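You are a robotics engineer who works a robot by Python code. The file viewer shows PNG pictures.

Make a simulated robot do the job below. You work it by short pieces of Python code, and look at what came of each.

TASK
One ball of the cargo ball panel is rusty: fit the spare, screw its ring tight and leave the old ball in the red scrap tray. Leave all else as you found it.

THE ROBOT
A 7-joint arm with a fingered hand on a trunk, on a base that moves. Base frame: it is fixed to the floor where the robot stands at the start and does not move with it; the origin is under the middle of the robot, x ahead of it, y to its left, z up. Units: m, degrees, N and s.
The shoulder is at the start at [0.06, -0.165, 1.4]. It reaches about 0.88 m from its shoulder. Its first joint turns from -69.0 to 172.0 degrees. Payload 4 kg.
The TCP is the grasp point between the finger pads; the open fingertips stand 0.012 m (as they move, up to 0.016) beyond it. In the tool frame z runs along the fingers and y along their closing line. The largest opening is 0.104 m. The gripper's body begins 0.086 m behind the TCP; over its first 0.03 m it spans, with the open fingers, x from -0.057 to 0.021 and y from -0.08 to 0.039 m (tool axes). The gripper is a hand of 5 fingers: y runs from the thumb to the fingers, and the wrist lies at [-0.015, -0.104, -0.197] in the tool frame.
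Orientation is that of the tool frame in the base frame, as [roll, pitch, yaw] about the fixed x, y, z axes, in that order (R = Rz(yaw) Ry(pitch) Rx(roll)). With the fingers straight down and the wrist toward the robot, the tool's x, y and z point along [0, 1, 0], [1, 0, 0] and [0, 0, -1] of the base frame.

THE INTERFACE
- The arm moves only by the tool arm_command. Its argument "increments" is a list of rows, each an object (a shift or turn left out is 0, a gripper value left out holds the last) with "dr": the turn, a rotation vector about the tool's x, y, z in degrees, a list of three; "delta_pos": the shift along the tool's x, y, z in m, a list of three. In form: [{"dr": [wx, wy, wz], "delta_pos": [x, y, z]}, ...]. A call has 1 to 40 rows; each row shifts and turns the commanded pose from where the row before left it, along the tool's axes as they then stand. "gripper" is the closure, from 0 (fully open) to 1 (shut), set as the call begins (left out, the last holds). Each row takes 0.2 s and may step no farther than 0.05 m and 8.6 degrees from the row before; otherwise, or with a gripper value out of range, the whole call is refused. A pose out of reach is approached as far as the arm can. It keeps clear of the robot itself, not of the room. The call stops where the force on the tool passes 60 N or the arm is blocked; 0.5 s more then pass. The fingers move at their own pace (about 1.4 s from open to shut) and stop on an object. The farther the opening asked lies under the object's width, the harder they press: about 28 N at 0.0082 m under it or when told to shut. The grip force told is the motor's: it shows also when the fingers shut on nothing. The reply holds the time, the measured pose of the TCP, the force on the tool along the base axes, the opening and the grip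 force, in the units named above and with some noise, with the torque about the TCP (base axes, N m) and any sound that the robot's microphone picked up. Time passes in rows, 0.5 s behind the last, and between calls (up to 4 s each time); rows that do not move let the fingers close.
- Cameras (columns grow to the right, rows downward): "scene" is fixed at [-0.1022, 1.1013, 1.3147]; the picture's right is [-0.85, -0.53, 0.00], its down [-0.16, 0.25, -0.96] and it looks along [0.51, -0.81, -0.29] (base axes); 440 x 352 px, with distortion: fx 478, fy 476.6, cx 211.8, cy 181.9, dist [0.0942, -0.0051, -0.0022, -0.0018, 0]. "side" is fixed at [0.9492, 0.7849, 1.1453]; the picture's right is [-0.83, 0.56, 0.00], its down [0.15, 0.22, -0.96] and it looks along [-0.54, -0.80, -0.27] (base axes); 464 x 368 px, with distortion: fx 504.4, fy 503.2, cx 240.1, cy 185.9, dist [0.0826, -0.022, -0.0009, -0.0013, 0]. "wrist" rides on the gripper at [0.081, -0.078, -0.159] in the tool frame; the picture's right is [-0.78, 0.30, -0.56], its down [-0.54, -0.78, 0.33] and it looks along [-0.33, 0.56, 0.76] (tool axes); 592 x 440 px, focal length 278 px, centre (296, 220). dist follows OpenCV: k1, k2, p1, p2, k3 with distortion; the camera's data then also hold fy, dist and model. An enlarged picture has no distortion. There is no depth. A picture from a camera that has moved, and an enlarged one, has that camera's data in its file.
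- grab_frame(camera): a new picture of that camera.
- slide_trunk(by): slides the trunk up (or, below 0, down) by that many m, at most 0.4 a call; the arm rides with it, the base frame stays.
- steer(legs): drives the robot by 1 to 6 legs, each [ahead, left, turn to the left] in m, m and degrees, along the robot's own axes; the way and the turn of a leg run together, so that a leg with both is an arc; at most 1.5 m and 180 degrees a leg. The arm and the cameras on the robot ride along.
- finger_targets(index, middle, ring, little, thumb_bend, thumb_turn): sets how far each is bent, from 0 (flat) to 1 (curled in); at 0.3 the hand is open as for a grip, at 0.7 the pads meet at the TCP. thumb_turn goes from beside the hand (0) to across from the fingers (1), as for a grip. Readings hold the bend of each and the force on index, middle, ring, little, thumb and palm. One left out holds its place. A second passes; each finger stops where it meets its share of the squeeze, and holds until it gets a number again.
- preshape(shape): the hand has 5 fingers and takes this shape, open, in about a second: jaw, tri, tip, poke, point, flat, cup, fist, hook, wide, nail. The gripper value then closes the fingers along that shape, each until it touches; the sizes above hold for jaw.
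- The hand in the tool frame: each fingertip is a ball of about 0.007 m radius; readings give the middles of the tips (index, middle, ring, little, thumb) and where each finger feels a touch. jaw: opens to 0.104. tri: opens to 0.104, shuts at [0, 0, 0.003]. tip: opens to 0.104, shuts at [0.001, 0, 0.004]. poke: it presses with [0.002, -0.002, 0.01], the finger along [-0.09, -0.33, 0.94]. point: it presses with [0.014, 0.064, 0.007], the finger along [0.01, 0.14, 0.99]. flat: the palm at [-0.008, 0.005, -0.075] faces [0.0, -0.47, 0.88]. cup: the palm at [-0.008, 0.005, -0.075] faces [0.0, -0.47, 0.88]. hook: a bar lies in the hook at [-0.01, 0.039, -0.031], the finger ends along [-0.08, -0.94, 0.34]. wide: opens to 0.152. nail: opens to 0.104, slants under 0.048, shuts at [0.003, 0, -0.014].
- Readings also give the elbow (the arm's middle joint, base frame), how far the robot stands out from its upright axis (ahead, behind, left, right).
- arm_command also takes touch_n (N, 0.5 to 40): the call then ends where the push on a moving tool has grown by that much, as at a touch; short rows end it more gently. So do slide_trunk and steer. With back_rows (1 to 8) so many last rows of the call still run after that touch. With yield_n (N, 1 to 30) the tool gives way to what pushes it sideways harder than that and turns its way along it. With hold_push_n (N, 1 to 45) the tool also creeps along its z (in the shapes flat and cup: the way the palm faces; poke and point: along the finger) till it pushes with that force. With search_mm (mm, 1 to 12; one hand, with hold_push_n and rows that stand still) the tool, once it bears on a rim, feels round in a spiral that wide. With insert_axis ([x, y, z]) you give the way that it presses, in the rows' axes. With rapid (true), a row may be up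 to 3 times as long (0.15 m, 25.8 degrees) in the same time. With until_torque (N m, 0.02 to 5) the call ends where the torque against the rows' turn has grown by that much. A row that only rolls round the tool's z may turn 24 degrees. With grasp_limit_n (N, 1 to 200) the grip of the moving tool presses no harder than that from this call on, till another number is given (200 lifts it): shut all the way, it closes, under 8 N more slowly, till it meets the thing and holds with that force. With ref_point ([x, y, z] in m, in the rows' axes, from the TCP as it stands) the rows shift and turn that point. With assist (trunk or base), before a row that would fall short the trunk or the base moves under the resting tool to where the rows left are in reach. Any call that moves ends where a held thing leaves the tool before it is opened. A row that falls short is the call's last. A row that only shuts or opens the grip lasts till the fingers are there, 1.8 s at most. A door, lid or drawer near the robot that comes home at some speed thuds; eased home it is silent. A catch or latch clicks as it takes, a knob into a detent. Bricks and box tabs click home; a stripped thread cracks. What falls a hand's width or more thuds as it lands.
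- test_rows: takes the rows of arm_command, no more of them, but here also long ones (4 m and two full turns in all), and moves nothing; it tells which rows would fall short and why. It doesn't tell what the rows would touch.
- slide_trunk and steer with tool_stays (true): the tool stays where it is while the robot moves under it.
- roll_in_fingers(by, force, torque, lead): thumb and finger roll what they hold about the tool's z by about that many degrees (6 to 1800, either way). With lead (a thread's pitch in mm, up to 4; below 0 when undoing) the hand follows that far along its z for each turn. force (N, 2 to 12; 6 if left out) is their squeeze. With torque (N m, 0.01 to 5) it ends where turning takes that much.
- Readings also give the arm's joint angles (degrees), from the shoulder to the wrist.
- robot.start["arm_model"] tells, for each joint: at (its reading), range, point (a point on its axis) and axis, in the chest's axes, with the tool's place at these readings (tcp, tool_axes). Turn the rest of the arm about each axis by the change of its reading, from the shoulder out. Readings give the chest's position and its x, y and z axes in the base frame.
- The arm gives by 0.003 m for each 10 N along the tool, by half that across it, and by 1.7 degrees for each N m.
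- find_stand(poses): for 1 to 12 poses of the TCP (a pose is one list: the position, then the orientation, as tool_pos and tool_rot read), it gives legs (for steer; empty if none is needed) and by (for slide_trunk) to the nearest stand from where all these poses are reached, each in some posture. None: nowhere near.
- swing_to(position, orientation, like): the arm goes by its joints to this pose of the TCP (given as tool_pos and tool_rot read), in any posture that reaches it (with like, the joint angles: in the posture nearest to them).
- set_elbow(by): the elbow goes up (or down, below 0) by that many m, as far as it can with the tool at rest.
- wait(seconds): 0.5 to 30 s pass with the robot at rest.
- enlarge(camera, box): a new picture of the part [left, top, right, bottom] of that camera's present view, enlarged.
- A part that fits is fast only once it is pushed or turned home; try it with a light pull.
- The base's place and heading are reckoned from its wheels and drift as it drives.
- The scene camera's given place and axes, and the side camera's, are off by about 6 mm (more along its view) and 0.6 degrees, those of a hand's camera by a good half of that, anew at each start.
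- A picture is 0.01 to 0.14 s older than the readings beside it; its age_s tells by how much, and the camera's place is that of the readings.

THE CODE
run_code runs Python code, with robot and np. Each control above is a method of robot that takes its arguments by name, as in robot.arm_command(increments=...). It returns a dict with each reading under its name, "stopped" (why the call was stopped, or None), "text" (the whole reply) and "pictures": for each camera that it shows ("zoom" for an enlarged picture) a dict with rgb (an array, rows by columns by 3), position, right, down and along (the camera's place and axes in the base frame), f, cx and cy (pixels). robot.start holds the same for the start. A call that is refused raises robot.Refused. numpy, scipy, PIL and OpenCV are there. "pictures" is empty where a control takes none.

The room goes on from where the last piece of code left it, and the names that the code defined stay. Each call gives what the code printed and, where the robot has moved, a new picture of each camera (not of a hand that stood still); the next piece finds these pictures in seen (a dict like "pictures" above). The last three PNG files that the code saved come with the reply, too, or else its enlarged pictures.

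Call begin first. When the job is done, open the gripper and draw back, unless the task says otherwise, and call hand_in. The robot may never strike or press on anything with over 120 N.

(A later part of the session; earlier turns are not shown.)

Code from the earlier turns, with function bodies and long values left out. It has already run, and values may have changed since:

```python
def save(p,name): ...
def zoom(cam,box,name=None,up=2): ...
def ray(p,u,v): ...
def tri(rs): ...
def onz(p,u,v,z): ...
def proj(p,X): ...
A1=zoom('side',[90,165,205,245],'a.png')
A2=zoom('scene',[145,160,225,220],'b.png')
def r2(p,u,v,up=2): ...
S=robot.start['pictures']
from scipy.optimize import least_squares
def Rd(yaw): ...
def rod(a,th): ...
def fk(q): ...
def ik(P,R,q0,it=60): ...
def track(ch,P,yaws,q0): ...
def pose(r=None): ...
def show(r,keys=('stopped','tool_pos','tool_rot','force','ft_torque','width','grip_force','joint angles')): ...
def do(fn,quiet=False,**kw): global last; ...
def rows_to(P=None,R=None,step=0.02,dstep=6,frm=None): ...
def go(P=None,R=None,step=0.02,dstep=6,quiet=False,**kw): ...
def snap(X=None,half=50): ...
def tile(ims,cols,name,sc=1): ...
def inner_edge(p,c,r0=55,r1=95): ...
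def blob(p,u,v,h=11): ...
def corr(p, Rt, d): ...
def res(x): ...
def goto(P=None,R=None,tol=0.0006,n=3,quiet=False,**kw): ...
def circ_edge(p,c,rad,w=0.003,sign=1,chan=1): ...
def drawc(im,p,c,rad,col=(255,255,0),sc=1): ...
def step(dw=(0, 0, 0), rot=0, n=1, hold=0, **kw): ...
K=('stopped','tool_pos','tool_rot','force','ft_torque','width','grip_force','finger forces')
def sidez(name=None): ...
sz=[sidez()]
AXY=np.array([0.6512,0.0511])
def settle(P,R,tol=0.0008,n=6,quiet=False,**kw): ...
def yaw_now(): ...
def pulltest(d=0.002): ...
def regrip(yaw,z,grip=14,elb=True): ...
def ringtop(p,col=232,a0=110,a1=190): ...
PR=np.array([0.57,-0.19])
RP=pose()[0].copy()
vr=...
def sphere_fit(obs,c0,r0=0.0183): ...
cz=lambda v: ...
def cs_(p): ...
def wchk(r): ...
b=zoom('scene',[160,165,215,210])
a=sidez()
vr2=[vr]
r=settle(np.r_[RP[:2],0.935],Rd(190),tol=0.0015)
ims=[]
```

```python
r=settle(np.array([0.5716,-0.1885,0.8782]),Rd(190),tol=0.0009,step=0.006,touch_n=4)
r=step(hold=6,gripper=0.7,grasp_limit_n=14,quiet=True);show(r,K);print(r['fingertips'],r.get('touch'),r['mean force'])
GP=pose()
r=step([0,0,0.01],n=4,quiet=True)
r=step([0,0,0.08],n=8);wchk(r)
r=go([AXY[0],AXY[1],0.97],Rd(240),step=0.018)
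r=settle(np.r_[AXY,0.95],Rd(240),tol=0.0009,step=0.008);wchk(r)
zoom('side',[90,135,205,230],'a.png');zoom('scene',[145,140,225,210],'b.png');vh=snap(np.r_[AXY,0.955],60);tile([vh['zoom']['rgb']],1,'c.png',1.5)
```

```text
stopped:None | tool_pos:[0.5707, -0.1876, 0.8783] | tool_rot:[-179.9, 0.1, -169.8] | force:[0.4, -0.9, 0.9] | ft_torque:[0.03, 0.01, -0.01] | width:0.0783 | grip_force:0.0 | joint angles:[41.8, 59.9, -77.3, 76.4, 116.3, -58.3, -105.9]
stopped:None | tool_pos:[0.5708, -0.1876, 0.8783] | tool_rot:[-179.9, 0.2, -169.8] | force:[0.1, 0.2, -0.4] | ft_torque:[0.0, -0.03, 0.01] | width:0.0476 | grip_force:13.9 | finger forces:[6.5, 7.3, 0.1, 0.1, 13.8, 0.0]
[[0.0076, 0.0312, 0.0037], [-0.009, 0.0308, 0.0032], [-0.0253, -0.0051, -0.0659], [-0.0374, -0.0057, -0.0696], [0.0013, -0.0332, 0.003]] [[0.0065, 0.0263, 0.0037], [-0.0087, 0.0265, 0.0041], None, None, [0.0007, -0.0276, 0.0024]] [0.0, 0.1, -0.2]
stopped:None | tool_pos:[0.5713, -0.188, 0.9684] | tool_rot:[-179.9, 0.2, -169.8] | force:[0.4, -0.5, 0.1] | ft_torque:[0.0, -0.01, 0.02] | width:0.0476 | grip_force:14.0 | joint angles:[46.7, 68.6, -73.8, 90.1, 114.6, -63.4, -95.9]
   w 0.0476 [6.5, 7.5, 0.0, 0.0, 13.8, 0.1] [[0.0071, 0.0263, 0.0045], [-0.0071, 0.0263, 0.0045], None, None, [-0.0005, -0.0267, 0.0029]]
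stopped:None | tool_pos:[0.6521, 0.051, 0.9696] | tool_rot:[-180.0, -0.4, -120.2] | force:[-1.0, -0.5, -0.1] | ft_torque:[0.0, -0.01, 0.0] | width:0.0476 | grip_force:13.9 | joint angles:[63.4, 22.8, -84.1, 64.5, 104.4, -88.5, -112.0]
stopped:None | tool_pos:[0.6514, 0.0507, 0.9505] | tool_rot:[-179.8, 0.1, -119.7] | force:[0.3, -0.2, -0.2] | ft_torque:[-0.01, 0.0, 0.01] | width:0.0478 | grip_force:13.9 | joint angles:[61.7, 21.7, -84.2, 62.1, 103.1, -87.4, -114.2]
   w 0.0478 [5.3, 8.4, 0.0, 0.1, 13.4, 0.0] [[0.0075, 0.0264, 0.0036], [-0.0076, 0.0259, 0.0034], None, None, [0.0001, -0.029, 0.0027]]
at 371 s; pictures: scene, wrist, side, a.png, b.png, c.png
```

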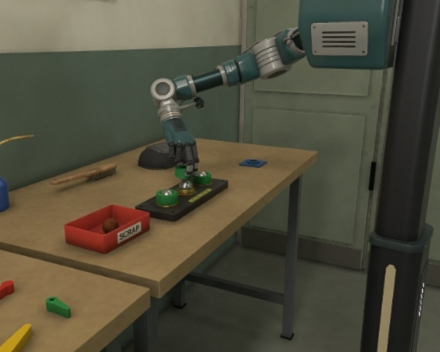

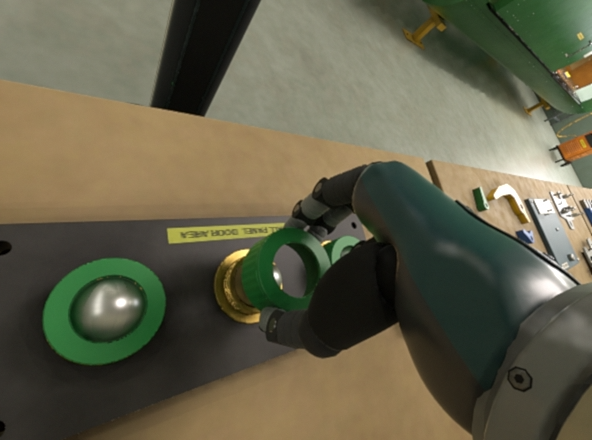

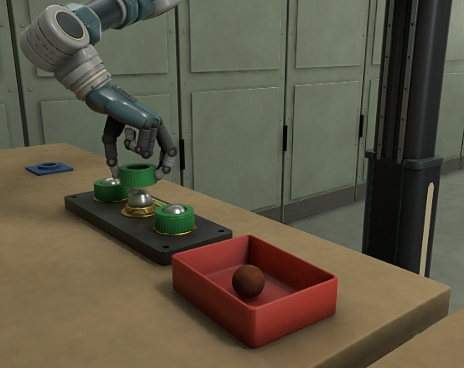

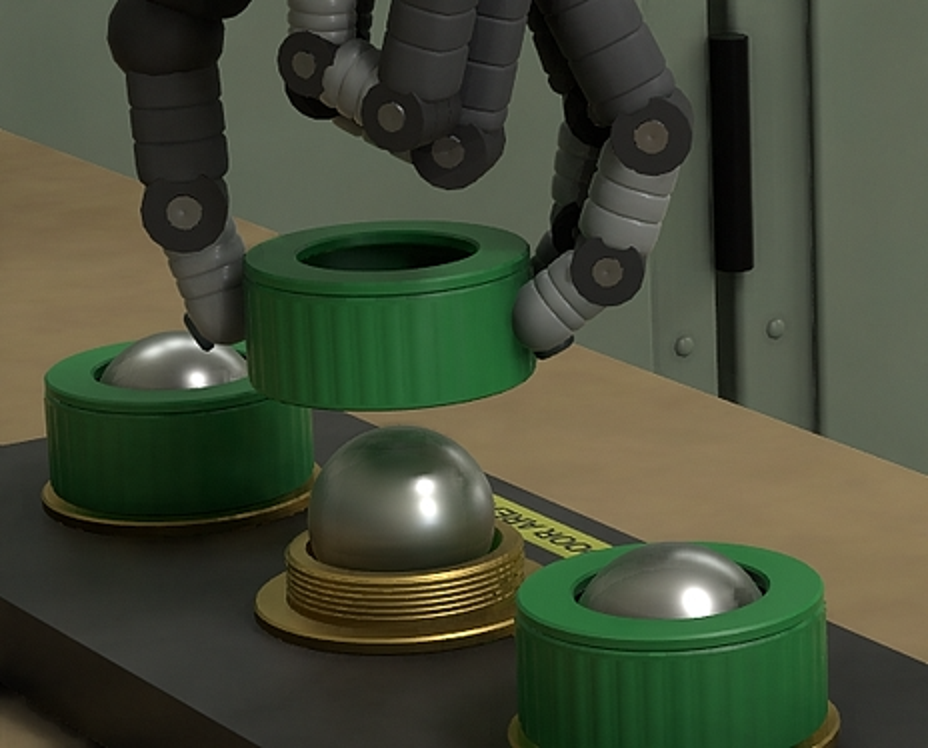

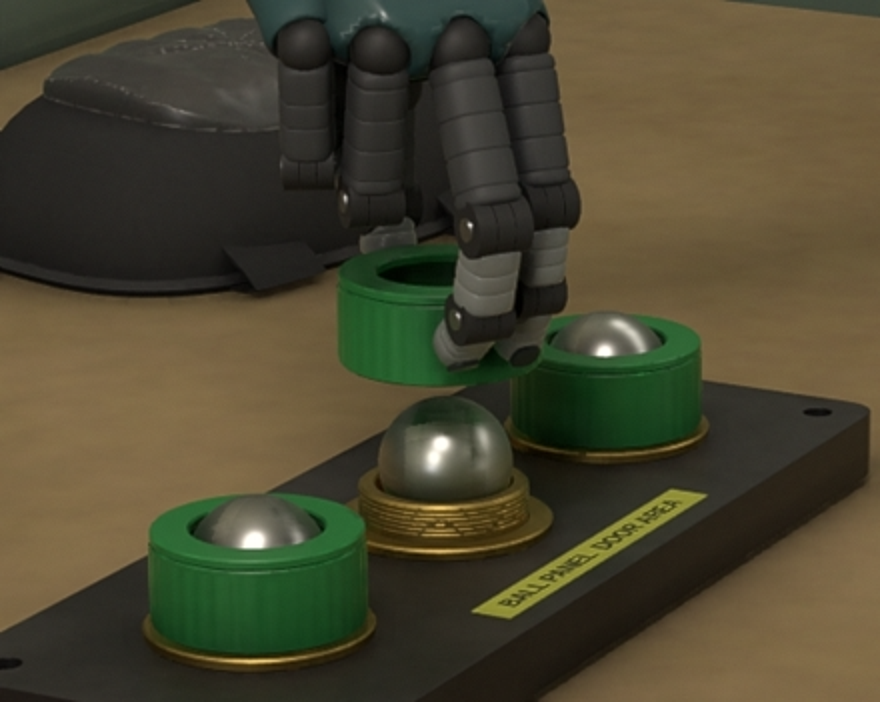

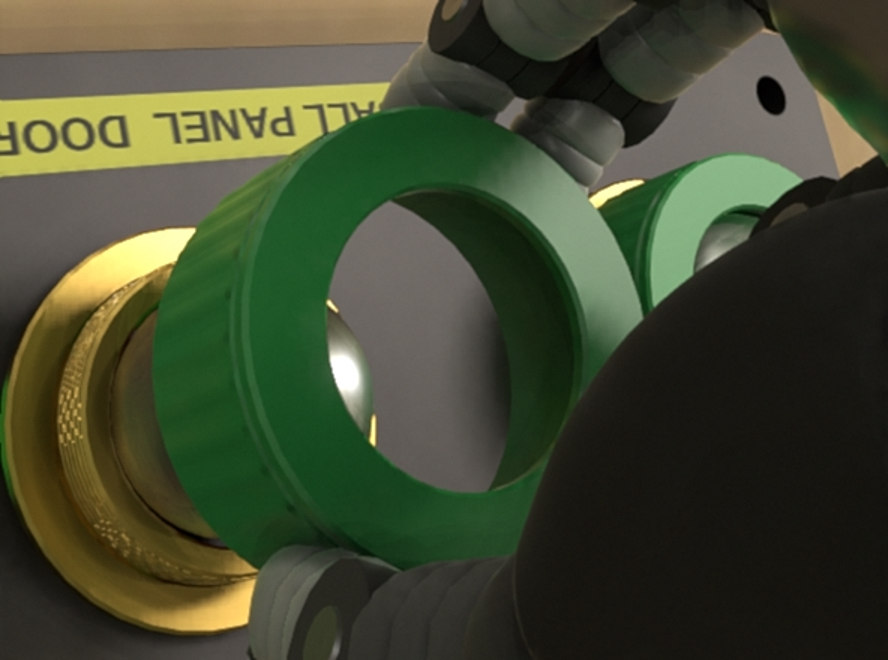

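```python
r=settle(np.r_[AXY,0.918],Rd(240),tol=0.0008,step=0.004,touch_n=3);wchk(r)
a=sidez();print(ringtop(a,a0=90))
r=step([0,0,-0.012],n=16,touch_n=2.5);wchk(r)
r=do('wait',seconds=0.6,quiet=True);print(r['mean force'],r['ft_torque'])
b=sidez();print(ringtop(b))
tile([a['rgb'],b['rgb'],sz[-2]['rgb']],3,'a.png',1.3)
```

```text
stopped:None | tool_pos:[0.6508, 0.0503, 0.9187] | tool_rot:[-179.6, -0.2, -120.3] | force:[0.2, 0.0, -1.4] | ft_torque:[0.02, 0.0, -0.01] | width:0.0478 | grip_force:14.0 | joint angles:[59.2, 19.3, -84.1, 56.6, 101.5, -86.0, -117.4]
   w 0.0478 [5.3, 8.3, 0.0, 0.1, 13.4, 0.0] [[0.0071, 0.0259, 0.0043], [-0.0083, 0.0257, 0.0031], None, None, [-0.0003, -0.0286, 0.0035]]
122.4
stopped:stopped in row 16: the force on the tool changed by as much as was asked; the commanded pose now lies on the row's line, as far along as the tool got | tool_pos:[0.652, 0.0508, 0.9087] | tool_rot:[-179.6, -0.3, -120.3] | force:[-2.6, 0.5, -0.6] | ft_torque:[-0.02, -0.04, -0.01] | width:0.0477 | grip_force:14.1 | joint angles:[58.5, 18.4, -84.1, 54.6, 101.1, -85.7, -118.6]
   w 0.0477 [6.7, 8.8, 0.0, 0.0, 12.9, 0.1] [[0.0077, 0.0267, 0.0046], [-0.0091, 0.0262, 0.002], None, None, [0.0004, -0.0278, 0.0025]]
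[-2.39, -0.2, -0.9] [-0.03, 0.0, -0.01]
149.7
at 381 s; pictures: scene, wrist, side, a.png
```

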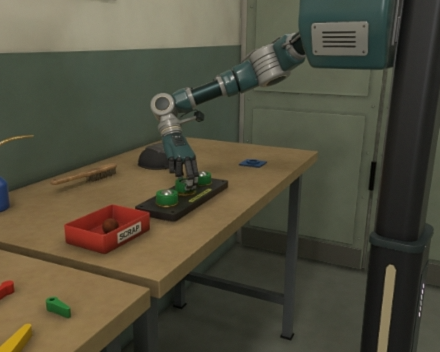

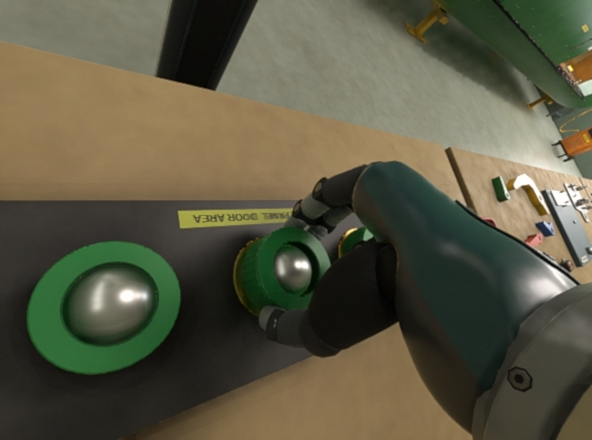

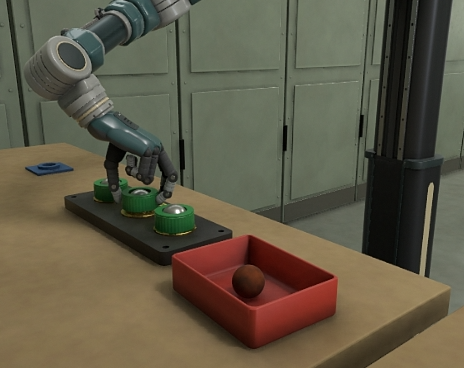

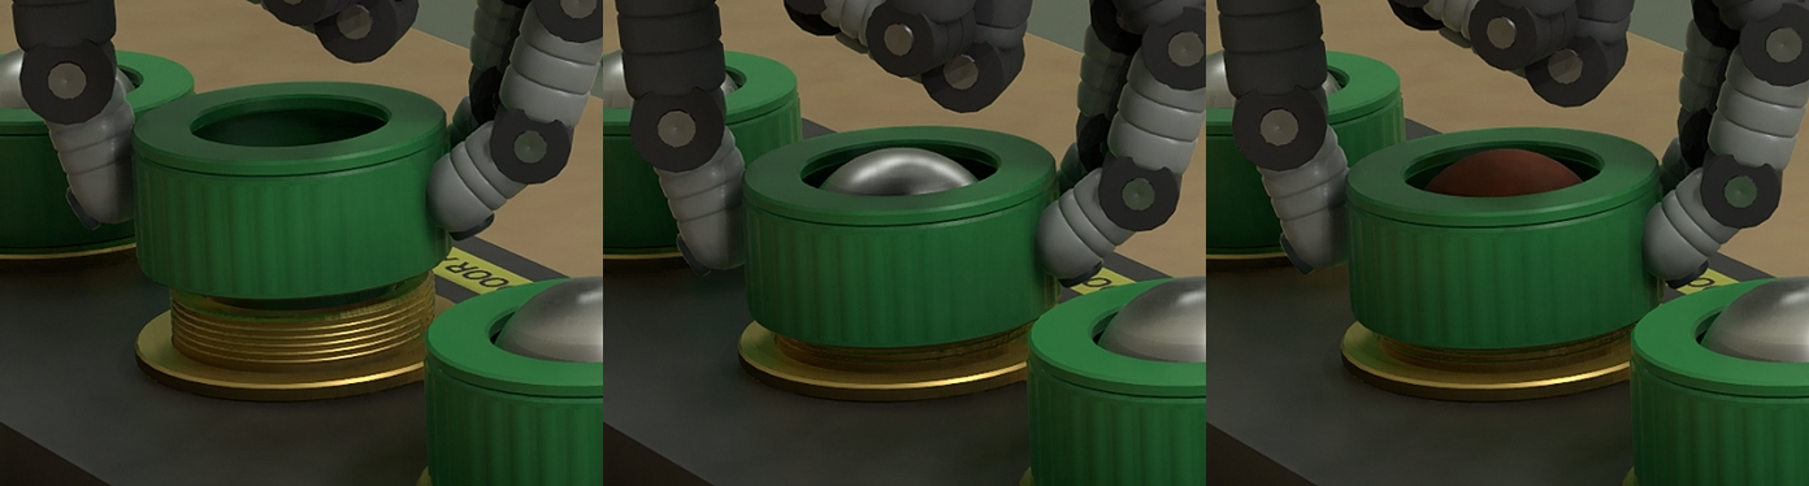

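```python
tin=0
r=step([-0.0005,0,0],n=1,hold=3,quiet=True,hold_push_n=3);show(r,K)
for k in range(3):
    y0=yaw_now()
    r=step(rot=-50,n=10,hold=2,quiet=True,until_torque=0.2,hold_push_n=3);show(r,K);tin+=y0-yaw_now()
    print(tin,ringtop(sidez()))
    if r['stopped']:break
r=pulltest(0.003);a=sidez('a.png');print(ringtop(a))
```

```text
stopped:None | tool_pos:[0.6517, 0.0509, 0.9083] | tool_rot:[-179.7, -0.1, -120.3] | force:[-0.9, -0.6, 4.2] | ft_torque:[-0.05, -0.03, -0.02] | width:0.0478 | grip_force:13.8 | finger forces:[5.9, 8.5, 0.0, 0.0, 14.0, 0.1]
stopped:None | tool_pos:[0.6519, 0.0513, 0.9082] | tool_rot:[-179.9, 0.0, -170.3] | force:[1.8, -0.2, 1.7] | ft_torque:[0.05, -0.02, 0.06] | width:0.0477 | grip_force:14.4 | finger forces:[6.2, 7.6, 0.0, 0.0, 14.3, 0.1]
50.0 150.7
stopped:None | tool_pos:[0.6511, 0.0525, 0.9074] | tool_rot:[180.0, 0.3, 139.8] | force:[2.4, 0.0, 2.2] | ft_torque:[0.05, 0.0, 0.04] | width:0.0471 | grip_force:14.0 | finger forces:[6.4, 9.0, 0.1, 0.0, 13.2, 0.0]
99.89999999999998 115.2
stopped:None | tool_pos:[0.6514, 0.0523, 0.9073] | tool_rot:[-179.8, 0.3, 89.7] | force:[0.8, 0.7, 2.6] | ft_torque:[0.04, -0.09, 0.05] | width:0.0473 | grip_force:13.8 | finger forces:[7.5, 9.2, 0.0, 0.0, 13.0, 0.0]
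150.0 152.5
pull [0.6512, 0.0522, 0.9078] [3.67, -0.12, -3.07]
152.4
at 391 s; pictures: scene, wrist, side, a.png
```

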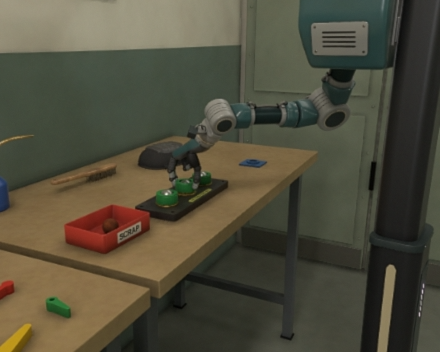

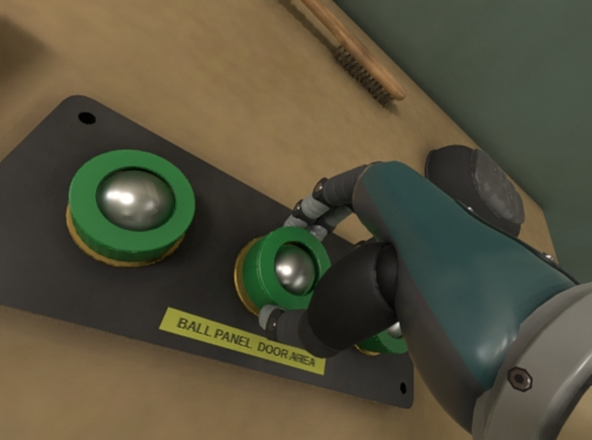

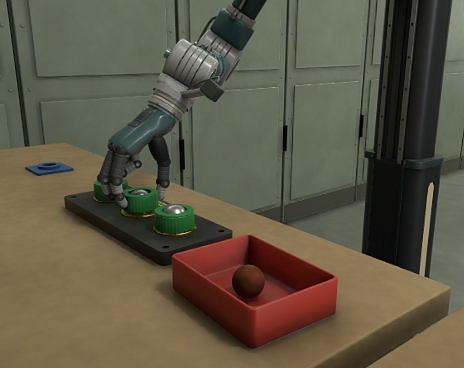

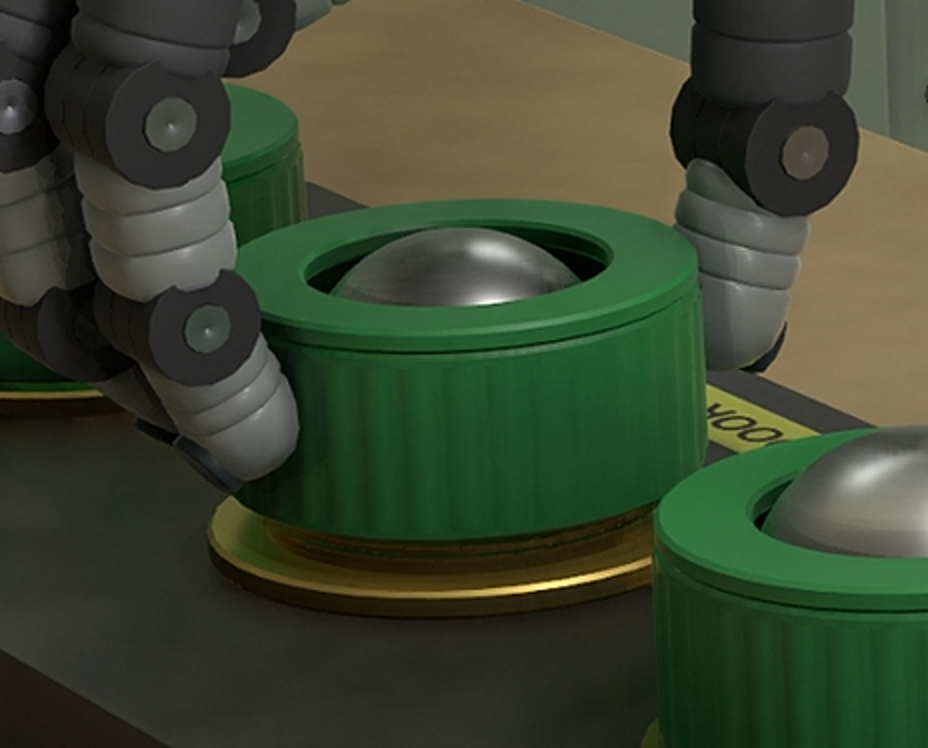

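```python
tp=152.5
def zfor(tp): return 0.9038+(171.1-tp)/4.04/1000
for k in range(6):
    regrip(240,zfor(tp))
    y0=yaw_now()
    r=step([0,0,-0.0015*150/360],rot=-150,n=25,hold=2,quiet=True,until_torque=0.2);show(r,K);tin+=y0-yaw_now()
    t=ringtop(sidez(),a0=140);print(tin,t,r['joint angles'])
    if r['stopped'] or not(1.5<t-tp<3.7):break
    tp=t
    if r['joint angles'][2]<-62: pass
a=sidez('a.png')
```

```text
stopped:None | tool_pos:[0.6519, 0.0509, 0.9088] | tool_rot:[179.9, -0.1, -119.9] | force:[0.4, -0.4, 0.4] | ft_torque:[-0.01, -0.01, 0.0] | width:0.076 | grip_force:0.1 | joint angles:[57.0, 18.0, -80.5, 54.1, 98.3, -87.6, -118.9]
stopped:None | tool_pos:[0.6517, 0.0509, 0.9083] | tool_rot:[179.9, -0.1, -120.0] | force:[0.5, 0.1, 0.2] | ft_torque:[-0.02, 0.03, -0.02] | width:0.0475 | grip_force:13.9 | finger forces:[6.4, 7.0, 0.0, 0.1, 13.2, 0.0]
stopped:None | tool_pos:[0.6523, 0.0516, 0.9078] | tool_rot:[179.5, -0.2, 89.9] | force:[3.7, -0.8, -0.1] | ft_torque:[-0.04, -0.02, 0.05] | width:0.0478 | grip_force:13.7 | finger forces:[7.8, 8.5, 0.0, 0.1, 12.4, 0.0]
300.1 154.9 [22.6, 28.6, -56.6, 101.8, 2.4, -69.7, 60.2]
stopped:None | tool_pos:[0.6507, 0.0519, 0.9073] | tool_rot:[179.7, 0.1, -120.1] | force:[0.1, 0.8, 0.5] | ft_torque:[-0.02, 0.03, 0.01] | width:0.0742 | grip_force:0.1 | joint angles:[57.8, 18.3, -82.9, 54.1, 100.5, -86.1, -119.4]
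stopped:None | tool_pos:[0.6508, 0.0518, 0.9072] | tool_rot:[179.8, 0.1, -120.1] | force:[0.4, -1.9, -0.1] | ft_torque:[0.01, -0.01, -0.03] | width:0.0477 | grip_force:13.9 | finger forces:[6.3, 6.6, 0.0, 0.1, 13.3, 0.1]
stopped:None | tool_pos:[0.652, 0.0518, 0.9071] | tool_rot:[179.7, 0.1, 89.9] | force:[1.6, 2.9, -0.5] | ft_torque:[0.0, -0.01, 0.05] | width:0.0473 | grip_force:13.9 | finger forces:[7.0, 7.3, 0.1, 0.0, 13.0, 0.0]
450.1 157.4 [24.1, 29.5, -58.8, 101.7, 3.1, -69.8, 61.9]
stopped:None | tool_pos:[0.651, 0.0517, 0.9065] | tool_rot:[-179.9, -0.3, -120.0] | force:[0.3, -0.9, 0.3] | ft_torque:[-0.02, 0.01, 0.03] | width:0.077 | grip_force:0.1 | joint angles:[59.6, 18.0, -86.6, 53.8, 103.5, -84.9, -119.5]
stopped:None | tool_pos:[0.6508, 0.0515, 0.9061] | tool_rot:[180.0, -0.2, -120.0] | force:[-0.4, 1.6, 0.6] | ft_torque:[0.01, -0.01, -0.02] | width:0.0478 | grip_force:14.5 | finger forces:[6.6, 7.4, 0.1, 0.1, 13.3, 0.0]
stopped:None | tool_pos:[0.6522, 0.051, 0.9069] | tool_rot:[179.6, -0.3, 89.9] | force:[1.4, -2.1, 0.3] | ft_torque:[-0.01, 0.04, 0.02] | width:0.0469 | grip_force:14.3 | finger forces:[6.6, 8.2, 0.0, 0.0, 13.1, 0.0]
600.2 160.1 [27.5, 31.2, -63.5, 101.5, 4.5, -68.9, 65.8]
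stopped:None | tool_pos:[0.6508, 0.0509, 0.9065] | tool_rot:[-179.9, -0.2, -119.8] | force:[-0.4, 0.1, -0.2] | ft_torque:[0.04, -0.03, 0.0] | width:0.0764 | grip_force:0.1 | joint angles:[60.5, 18.2, -88.8, 54.1, 105.0, -83.8, -119.8]
stopped:None | tool_pos:[0.651, 0.0509, 0.9068] | tool_rot:[-180.0, -0.2, -119.8] | force:[-1.2, 0.6, 0.4] | ft_torque:[-0.02, 0.01, 0.05] | width:0.0473 | grip_force:14.2 | finger forces:[7.5, 7.5, 0.0, 0.0, 13.1, 0.1]
stopped:None | tool_pos:[0.6515, 0.0505, 0.9064] | tool_rot:[179.8, -0.1, 90.0] | force:[1.8, 1.8, 0.5] | ft_torque:[-0.01, 0.06, 0.03] | width:0.0469 | grip_force:14.0 | finger forces:[7.7, 7.9, 0.0, 0.0, 13.0, 0.0]
750.4000000000001 162.6 [30.3, 32.2, -67.3, 101.6, 5.5, -69.0, 68.8]
stopped:None | tool_pos:[0.651, 0.0508, 0.9058] | tool_rot:[179.9, 0.0, -119.9] | force:[0.6, 0.1, -0.4] | ft_torque:[-0.02, 0.0, -0.01] | width:0.0768 | grip_force:0.1 | joint angles:[61.8, 18.1, -92.4, 53.6, 108.4, -82.2, -120.9]
stopped:None | tool_pos:[0.6512, 0.05, 0.9058] | tool_rot:[180.0, 0.0, -119.9] | force:[-1.3, 1.1, 0.1] | ft_torque:[0.03, -0.02, 0.0] | width:0.0473 | grip_force:13.8 | finger forces:[6.2, 8.0, 0.1, 0.0, 12.4, 0.0]
stopped:None | tool_pos:[0.6525, 0.0511, 0.9048] | tool_rot:[179.6, -0.2, 90.2] | force:[3.1, 3.2, 0.4] | ft_torque:[0.03, 0.0, 0.01] | width:0.0471 | grip_force:14.1 | finger forces:[7.5, 7.8, 0.0, 0.0, 12.2, 0.0]
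900.3000000000001 165.2 [32.5, 33.2, -70.4, 101.5, 6.4, -68.1, 70.9]
stopped:None | tool_pos:[0.6516, 0.0511, 0.9053] | tool_rot:[-179.9, -0.1, -120.0] | force:[0.4, 0.0, 1.1] | ft_torque:[-0.02, 0.0, 0.0] | width:0.0763 | grip_force:0.0 | joint angles:[63.4, 18.2, -95.7, 54.0, 111.2, -80.7, -120.8]
stopped:None | tool_pos:[0.6509, 0.0526, 0.9065] | tool_rot:[180.0, -0.1, -120.0] | force:[-0.9, -0.5, 0.2] | ft_torque:[0.04, 0.04, -0.03] | width:0.0464 | grip_force:14.0 | finger forces:[6.6, 7.6, 0.1, 0.0, 13.6, 0.0]
stopped:None | tool_pos:[0.6519, 0.051, 0.9054] | tool_rot:[179.9, -0.3, 89.7] | force:[2.6, 1.4, 0.6] | ft_torque:[-0.02, -0.03, 0.04] | width:0.0461 | grip_force:13.6 | finger forces:[7.3, 8.5, 0.0, 0.0, 12.5, 0.0]
1050.6000000000001 167.7 [35.4, 33.6, -74.0, 101.4, 7.5, -68.4, 74.0]
at 484 s; pictures: scene, wrist, side, a.png
```

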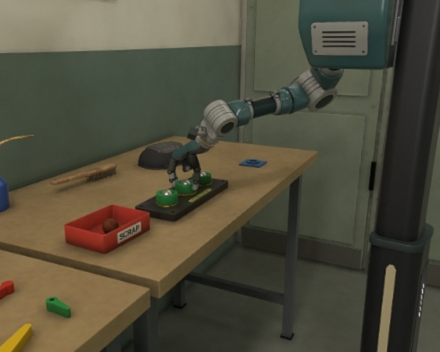

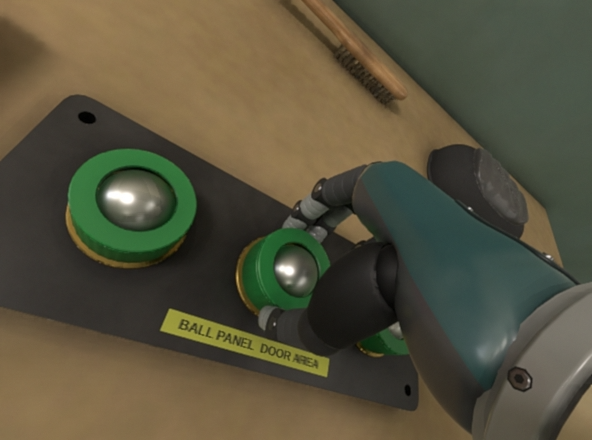

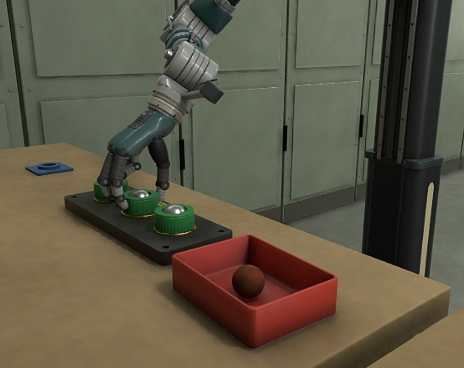

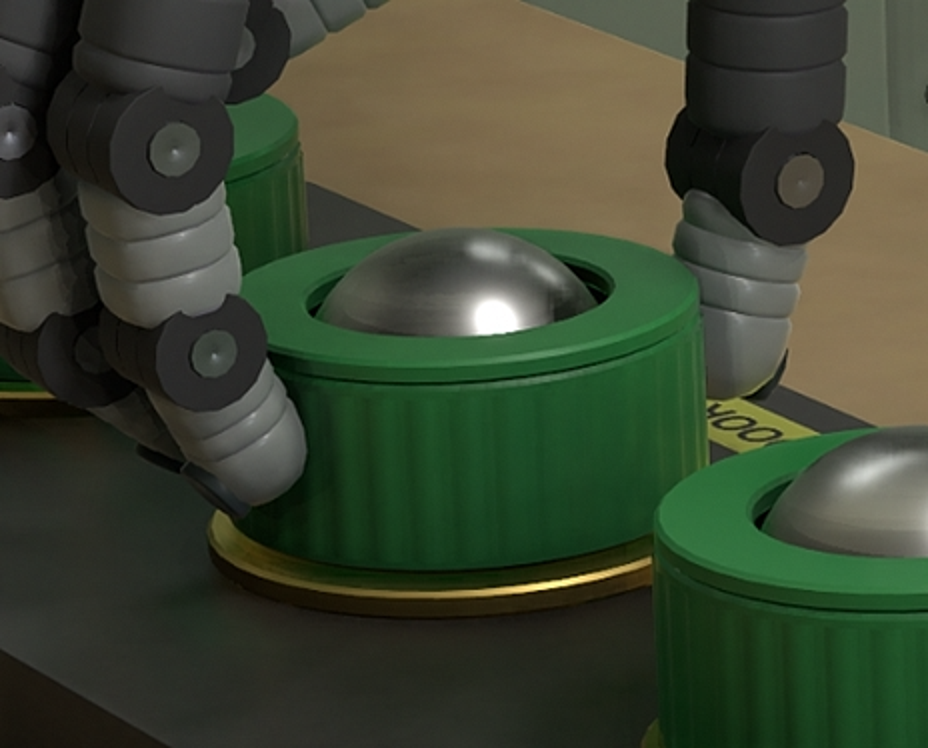

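```python
step(hold=3,gripper=0.28,quiet=True)
do('set_elbow',by=-0.05)
regrip(210,zfor(tp))
y0=yaw_now()
r=step([0,0,-0.0015*120/360],rot=-120,n=24,hold=2,quiet=True,until_torque=0.2);show(r,K);tin+=y0-yaw_now()
tp=ringtop(sidez(),a0=140);print(tin,tp,r['joint angles'])
regrip(205,zfor(tp),grip=28)
def tq(n=4):
    return np.mean([do('wait',quiet=True,seconds=0.5)['ft_torque'][2] for _ in range(n)])
for k in range(14):
    y0=yaw_now()
    r=step(rot=-7,n=4,hold=2,quiet=True,until_torque=0.3);tin+=y0-yaw_now()
    print(round(tin),r['tool_rot'][2],r['ft_torque'],r['force'],r['stopped'])
    if r['stopped'] or r['ft_torque'][2]>0.2:break
a=sidez('a.png')
```

```text
stopped:None | tool_pos:[0.6511, 0.0508, 0.9055] | tool_rot:[-179.9, -0.1, 90.0] | force:[-0.1, 0.5, 0.4] | ft_torque:[-0.01, -0.02, 0.0] | width:0.0757 | grip_force:0.2 | joint angles:[20.9, 27.5, -54.2, 101.3, 2.2, -69.7, 57.8]
stopped:None | tool_pos:[0.6518, 0.0511, 0.9047] | tool_rot:[-179.7, -0.1, -150.1] | force:[0.3, 0.3, 0.2] | ft_torque:[0.02, 0.04, 0.02] | width:0.0757 | grip_force:0.1 | joint angles:[52.9, 27.6, -77.9, 66.5, 100.6, -69.8, -93.4]
stopped:None | tool_pos:[0.6513, 0.0511, 0.9048] | tool_rot:[-179.7, -0.1, -150.0] | force:[-1.9, 0.3, 0.2] | ft_torque:[-0.02, 0.02, 0.04] | width:0.0474 | grip_force:13.9 | finger forces:[7.6, 6.6, 0.0, 0.0, 13.3, 0.0]
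stopped:None | tool_pos:[0.652, 0.0506, 0.9048] | tool_rot:[-179.9, -0.9, 90.0] | force:[3.5, 3.3, 0.5] | ft_torque:[-0.01, -0.01, 0.02] | width:0.0471 | grip_force:13.6 | finger forces:[8.3, 7.8, 0.1, 0.0, 12.6, 0.0]
1170.6000000000001 169.8 [22.9, 29.3, -57.0, 101.5, 3.6, -68.8, 60.7]
stopped:None | tool_pos:[0.651, 0.052, 0.9047] | tool_rot:[179.9, 0.1, -154.9] | force:[-0.1, -0.3, -0.8] | ft_torque:[0.0, 0.0, 0.0] | width:0.0764 | grip_force:0.1 | joint angles:[52.6, 29.3, -78.6, 68.7, 101.3, -66.0, -89.4]
stopped:None | tool_pos:[0.6506, 0.0519, 0.9044] | tool_rot:[-180.0, 0.1, -154.9] | force:[-1.1, 0.3, -1.1] | ft_torque:[-0.06, 0.0, 0.02] | width:0.0423 | grip_force:28.0 | finger forces:[12.8, 14.6, 0.0, 0.0, 27.4, 0.0]
1178 -162.0 [-0.02, -0.06, 0.04] [-0.9, 0.0, -0.3] None
1185 -168.9 [-0.08, 0.0, 0.06] [-2.3, 0.7, -0.3] None
1192 -175.9 [-0.04, -0.03, 0.04] [1.0, 2.4, -1.1] None
1199 177.2 [-0.05, -0.01, 0.02] [1.2, 2.5, -0.4] None
1205 170.3 [0.0, 0.0, 0.03] [-0.8, 3.4, 0.4] None
1213 163.1 [-0.02, 0.03, 0.05] [1.5, 3.3, -0.7] None
1219 156.3 [-0.04, 0.02, 0.06] [0.5, 4.4, -0.9] None
1227 149.1 [-0.02, 0.01, 0.05] [0.1, 3.2, 0.0] None
1233 142.3 [-0.04, 0.02, 0.06] [1.4, 2.8, -0.1] None
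1240 135.2 [-0.03, 0.01, 0.14] [0.4, 3.9, -1.5] None
1247 128.6 [0.05, -0.04, 0.23] [3.5, 2.9, -0.8] None
at 525 s; pictures: scene, wrist, side, a.png
```

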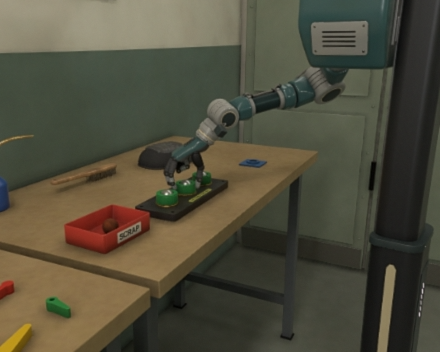

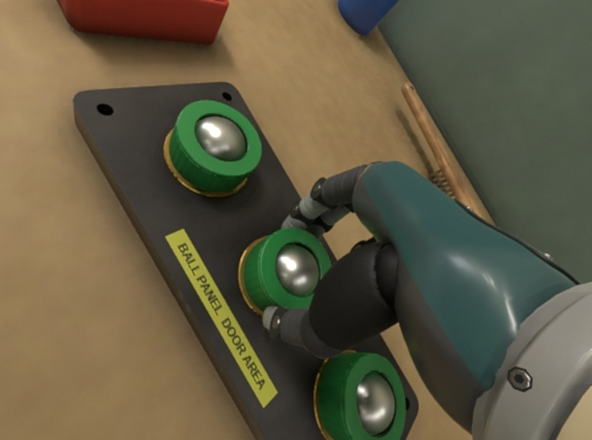

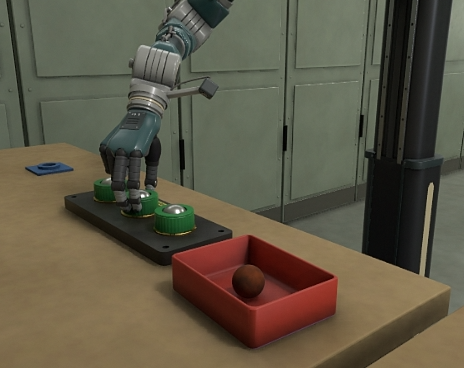

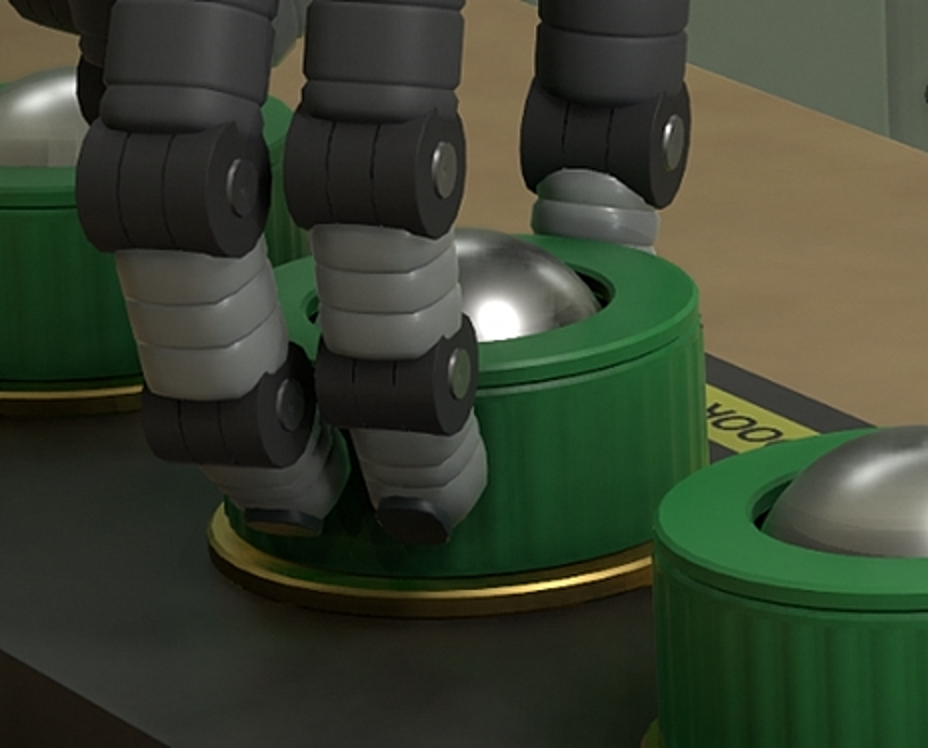

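```python
for k in range(9):
    y0=yaw_now()
    r=step(rot=-3,n=3,hold=1,quiet=True,until_torque=0.3);tin+=y0-yaw_now()
    t=tq(3)
    print(round(tin,1),r['tool_rot'][2],r['ft_torque'],round(t,3),r['force'],r['stopped'],r['fingertips'][0],r['fingertips'][4])
    if r['stopped'] or t>0.5:break
a=sidez('a.png')
```

```text
1249.9 125.8 [0.01, -0.03, 0.29] 0.28 [1.6, 3.3, 0.6] None [0.0085, 0.0301, 0.0033] [-0.0001, -0.0331, 0.0025]
1252.8 122.9 [0.02, -0.07, 0.37] 0.317 [2.2, 2.5, 0.0] None [0.0085, 0.0301, 0.0033] [0.002, -0.032, 0.0033]
1256.2 119.5 [0.05, -0.1, 0.34] 0.393 [5.0, 2.5, -1.1] None [0.0085, 0.0301, 0.0033] [-0.0008, -0.0313, 0.0026]
1259.2 116.5 [0.02, -0.05, 0.36] 0.37 [4.4, 3.9, -0.9] None [0.0085, 0.0301, 0.0033] [-0.0008, -0.0313, 0.0026]
1262.1 113.6 [0.01, -0.07, 0.41] 0.4 [4.3, 5.2, -0.5] None [0.0085, 0.0301, 0.0033] [-0.0008, -0.0313, 0.0026]
1264.8 110.8 [0.04, -0.1, 0.53] 0.543 [1.0, 5.0, -0.8] None [0.0085, 0.0301, 0.0033] [-0.0024, -0.0323, 0.0035]
at 540 s; pictures: scene, wrist, side, a.png
```

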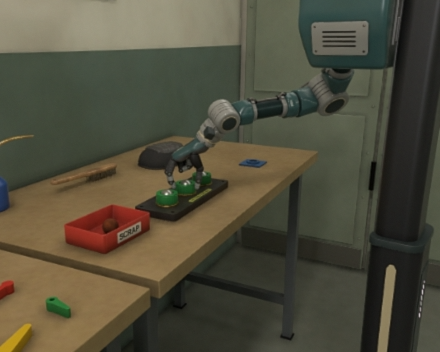

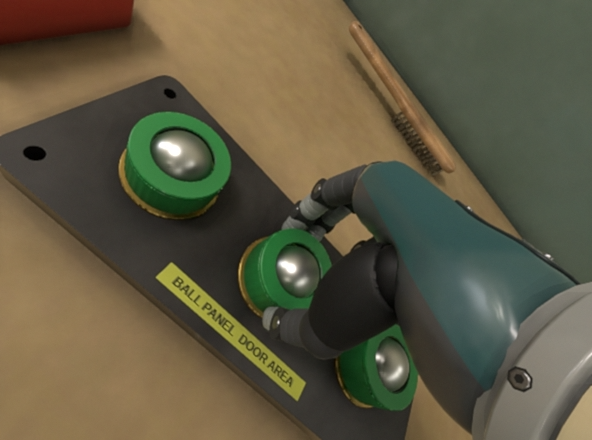

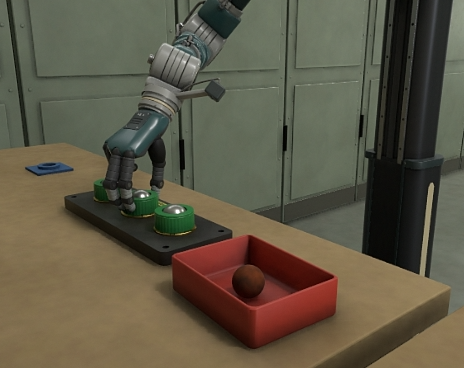

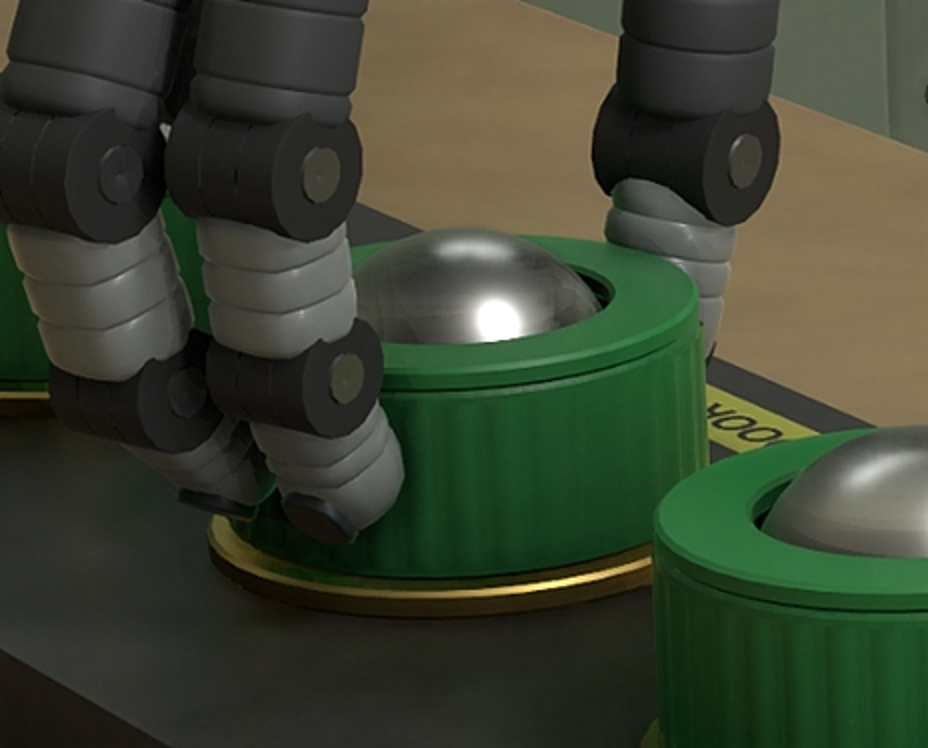

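```python
r=step(hold=4,gripper=0.26)
r=step([0,0,0.08],n=10,hold=1)
print('ring top now',ringtop(sidez(),a0=140),'after first 20 deg of loosening',ringtop(sz[0],a0=140))
r=go([0.60,0.06,1.06],Rd(125),gripper=0,grasp_limit_n=200)
do('wait',seconds=2,quiet=True)
N1=zoom('side',[90,165,205,245]);N2=zoom('scene',[145,160,225,220])
tile([A1['rgb'],N1['rgb']],2,'a.png',1.6);tile([A2['rgb'],N2['rgb']],2,'b.png',1.6)
ims=[]
for c in('scene','side'):
    n=robot.grab_frame(camera=c)['pictures'][c]['rgb']
    d=np.abs(np.asarray(n).astype(int)-np.asarray(S[c]['rgb']).astype(int)).max(2)
    ims.append(np.dstack([np.clip(d*3,0,255)]*3))
tile(ims,2,'c.png',1.6)
```

```text
stopped:None | tool_pos:[0.6522, 0.0534, 0.9048] | tool_rot:[179.7, 0.2, 111.0] | force:[-0.6, 0.3, -0.1] | ft_torque:[-0.01, 0.02, 0.0] | width:0.0778 | grip_force:0.1 | joint angles:[28.0, 35.2, -62.4, 100.7, 16.0, -55.0, 43.1]
stopped:None | tool_pos:[0.6503, 0.0513, 0.9843] | tool_rot:[179.7, 0.1, 110.0] | force:[-0.1, 0.5, -0.1] | ft_torque:[-0.01, -0.02, -0.01] | width:0.0778 | grip_force:0.0 | joint angles:[32.0, 38.0, -58.8, 112.0, 21.8, -66.7, 43.0]
ring top now 171.3 after first 20 deg of loosening 170.8
stopped:None | tool_pos:[0.6, 0.0595, 1.0623] | tool_rot:[-179.9, 0.2, 125.1] | force:[-0.1, -0.3, 0.3] | ft_torque:[0.07, 0.01, -0.03] | width:0.0977 | grip_force:0.1 | joint angles:[38.1, 44.7, -58.9, 126.0, 36.2, -70.8, 33.6]
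at 550 s; pictures: scene, wrist, side, a.png, b.png, c.png
```

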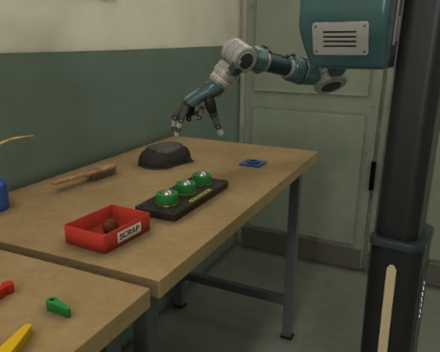

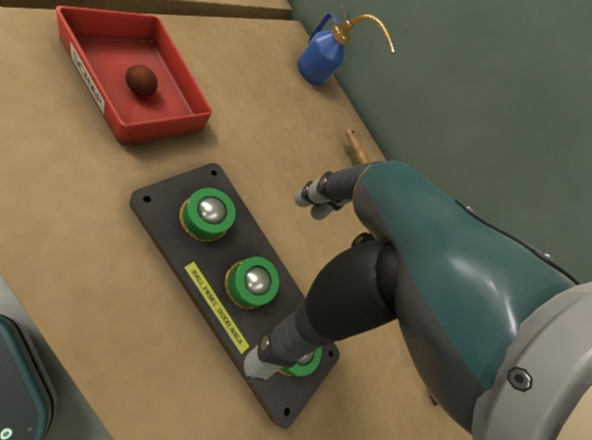

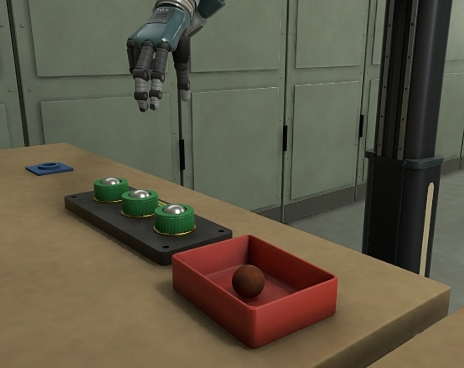

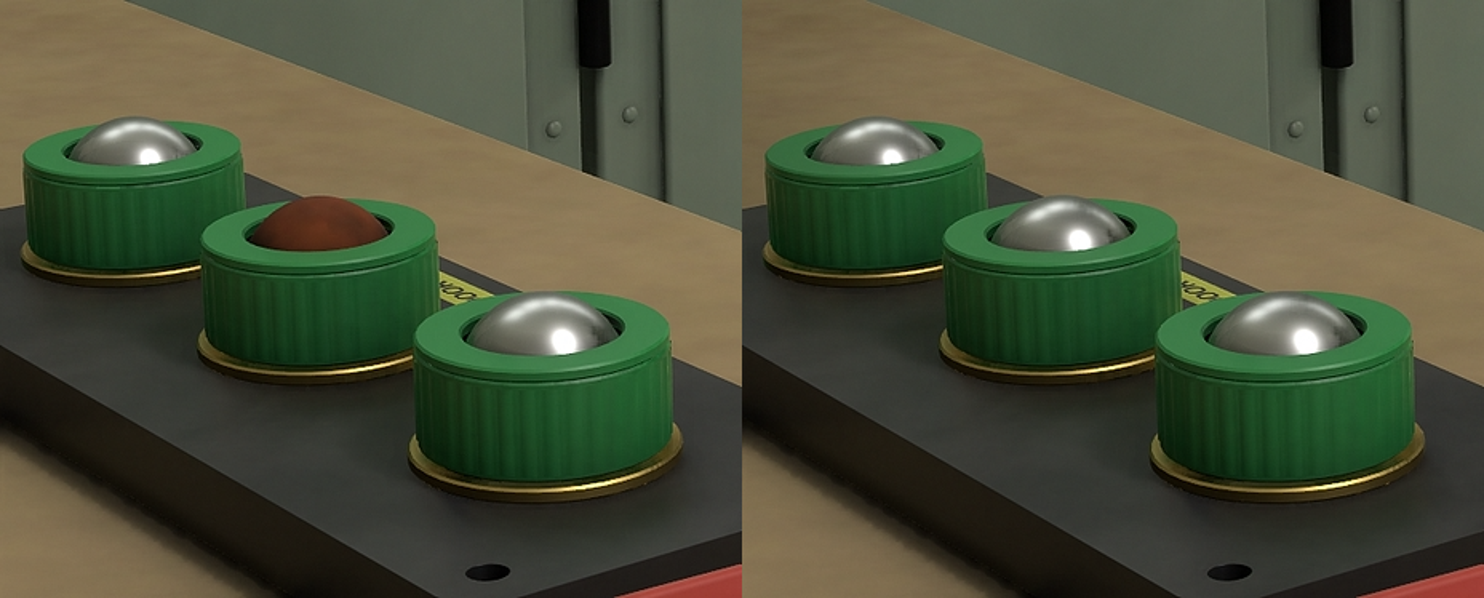

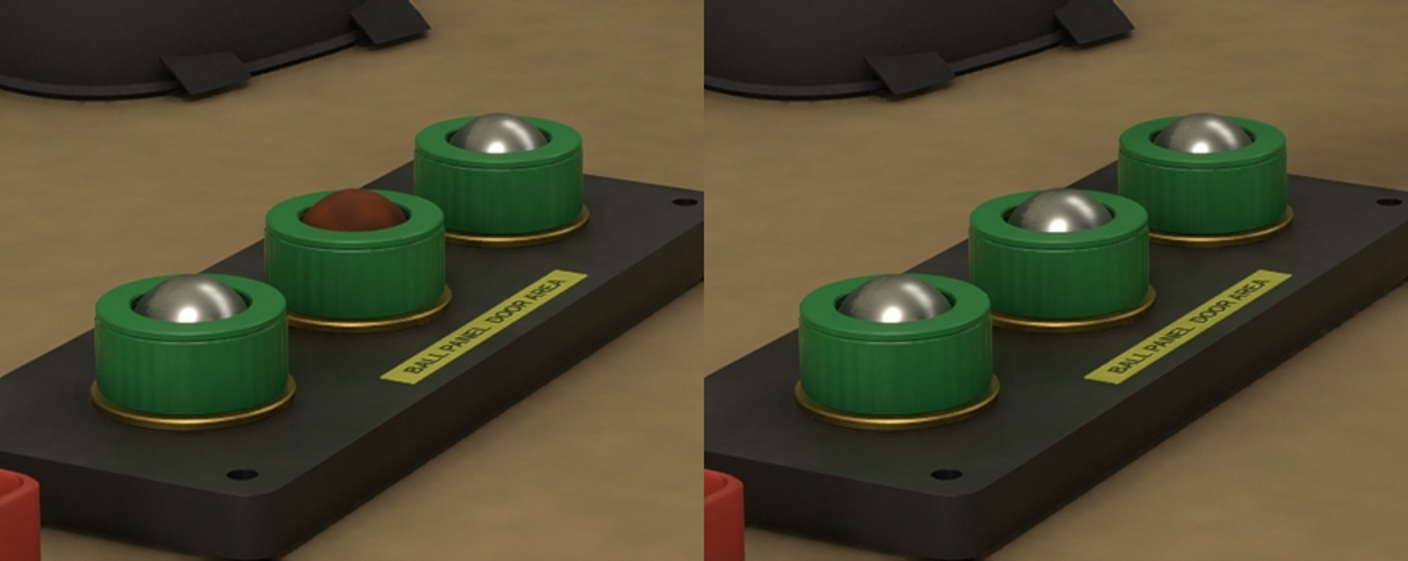

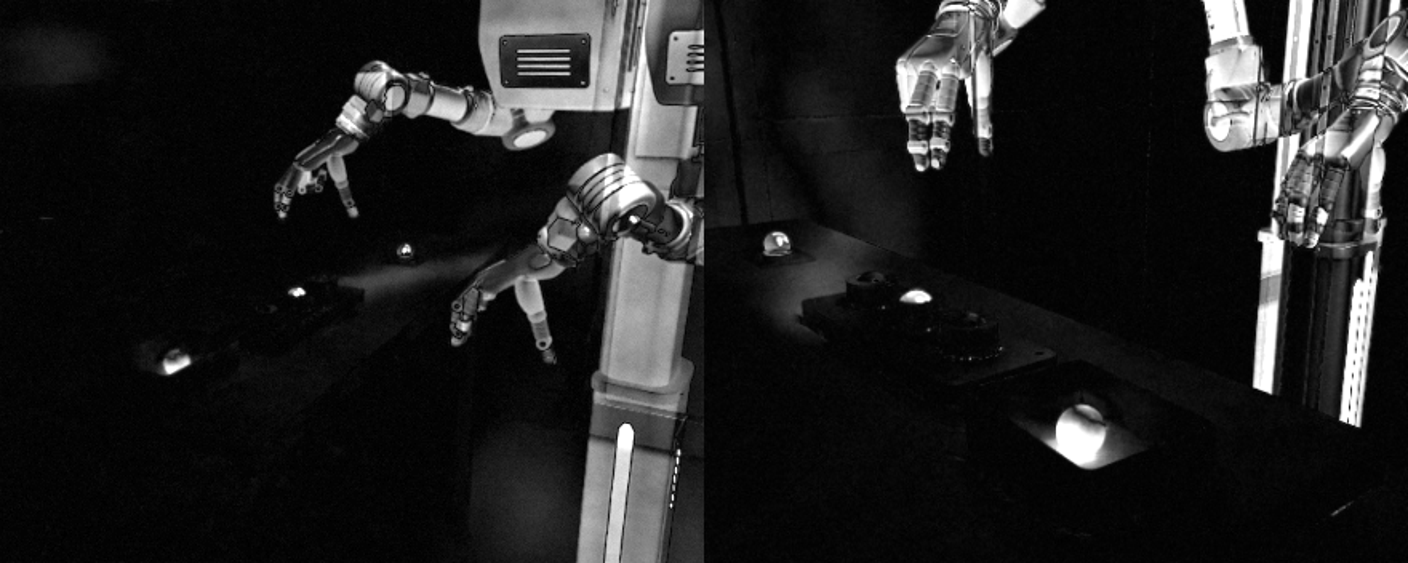

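```python
r=do('steer',legs=[[-0.16,-0.10,0]])
r=do('preshape',shape='jaw')
```

```text
stopped:None | tool_pos:[0.4388, -0.0445, 1.0601] | tool_rot:[-179.8, 0.1, 125.0] | force:[0.2, -0.3, -0.1] | ft_torque:[0.0, 0.01, 0.0] | width:0.0977 | grip_force:0.0 | joint angles:[38.1, 44.7, -58.8, 126.0, 36.3, -70.7, 33.6]
stopped:None | tool_pos:[0.4385, -0.0448, 1.0601] | tool_rot:[-179.8, 0.1, 125.0] | force:[0.7, -0.1, -0.5] | ft_torque:[0.01, -0.01, 0.01] | width:0.0974 | grip_force:0.1 | joint angles:[38.1, 44.7, -58.8, 126.0, 36.3, -70.7, 33.6]
at 555 s; pictures: scene, wrist, side
```

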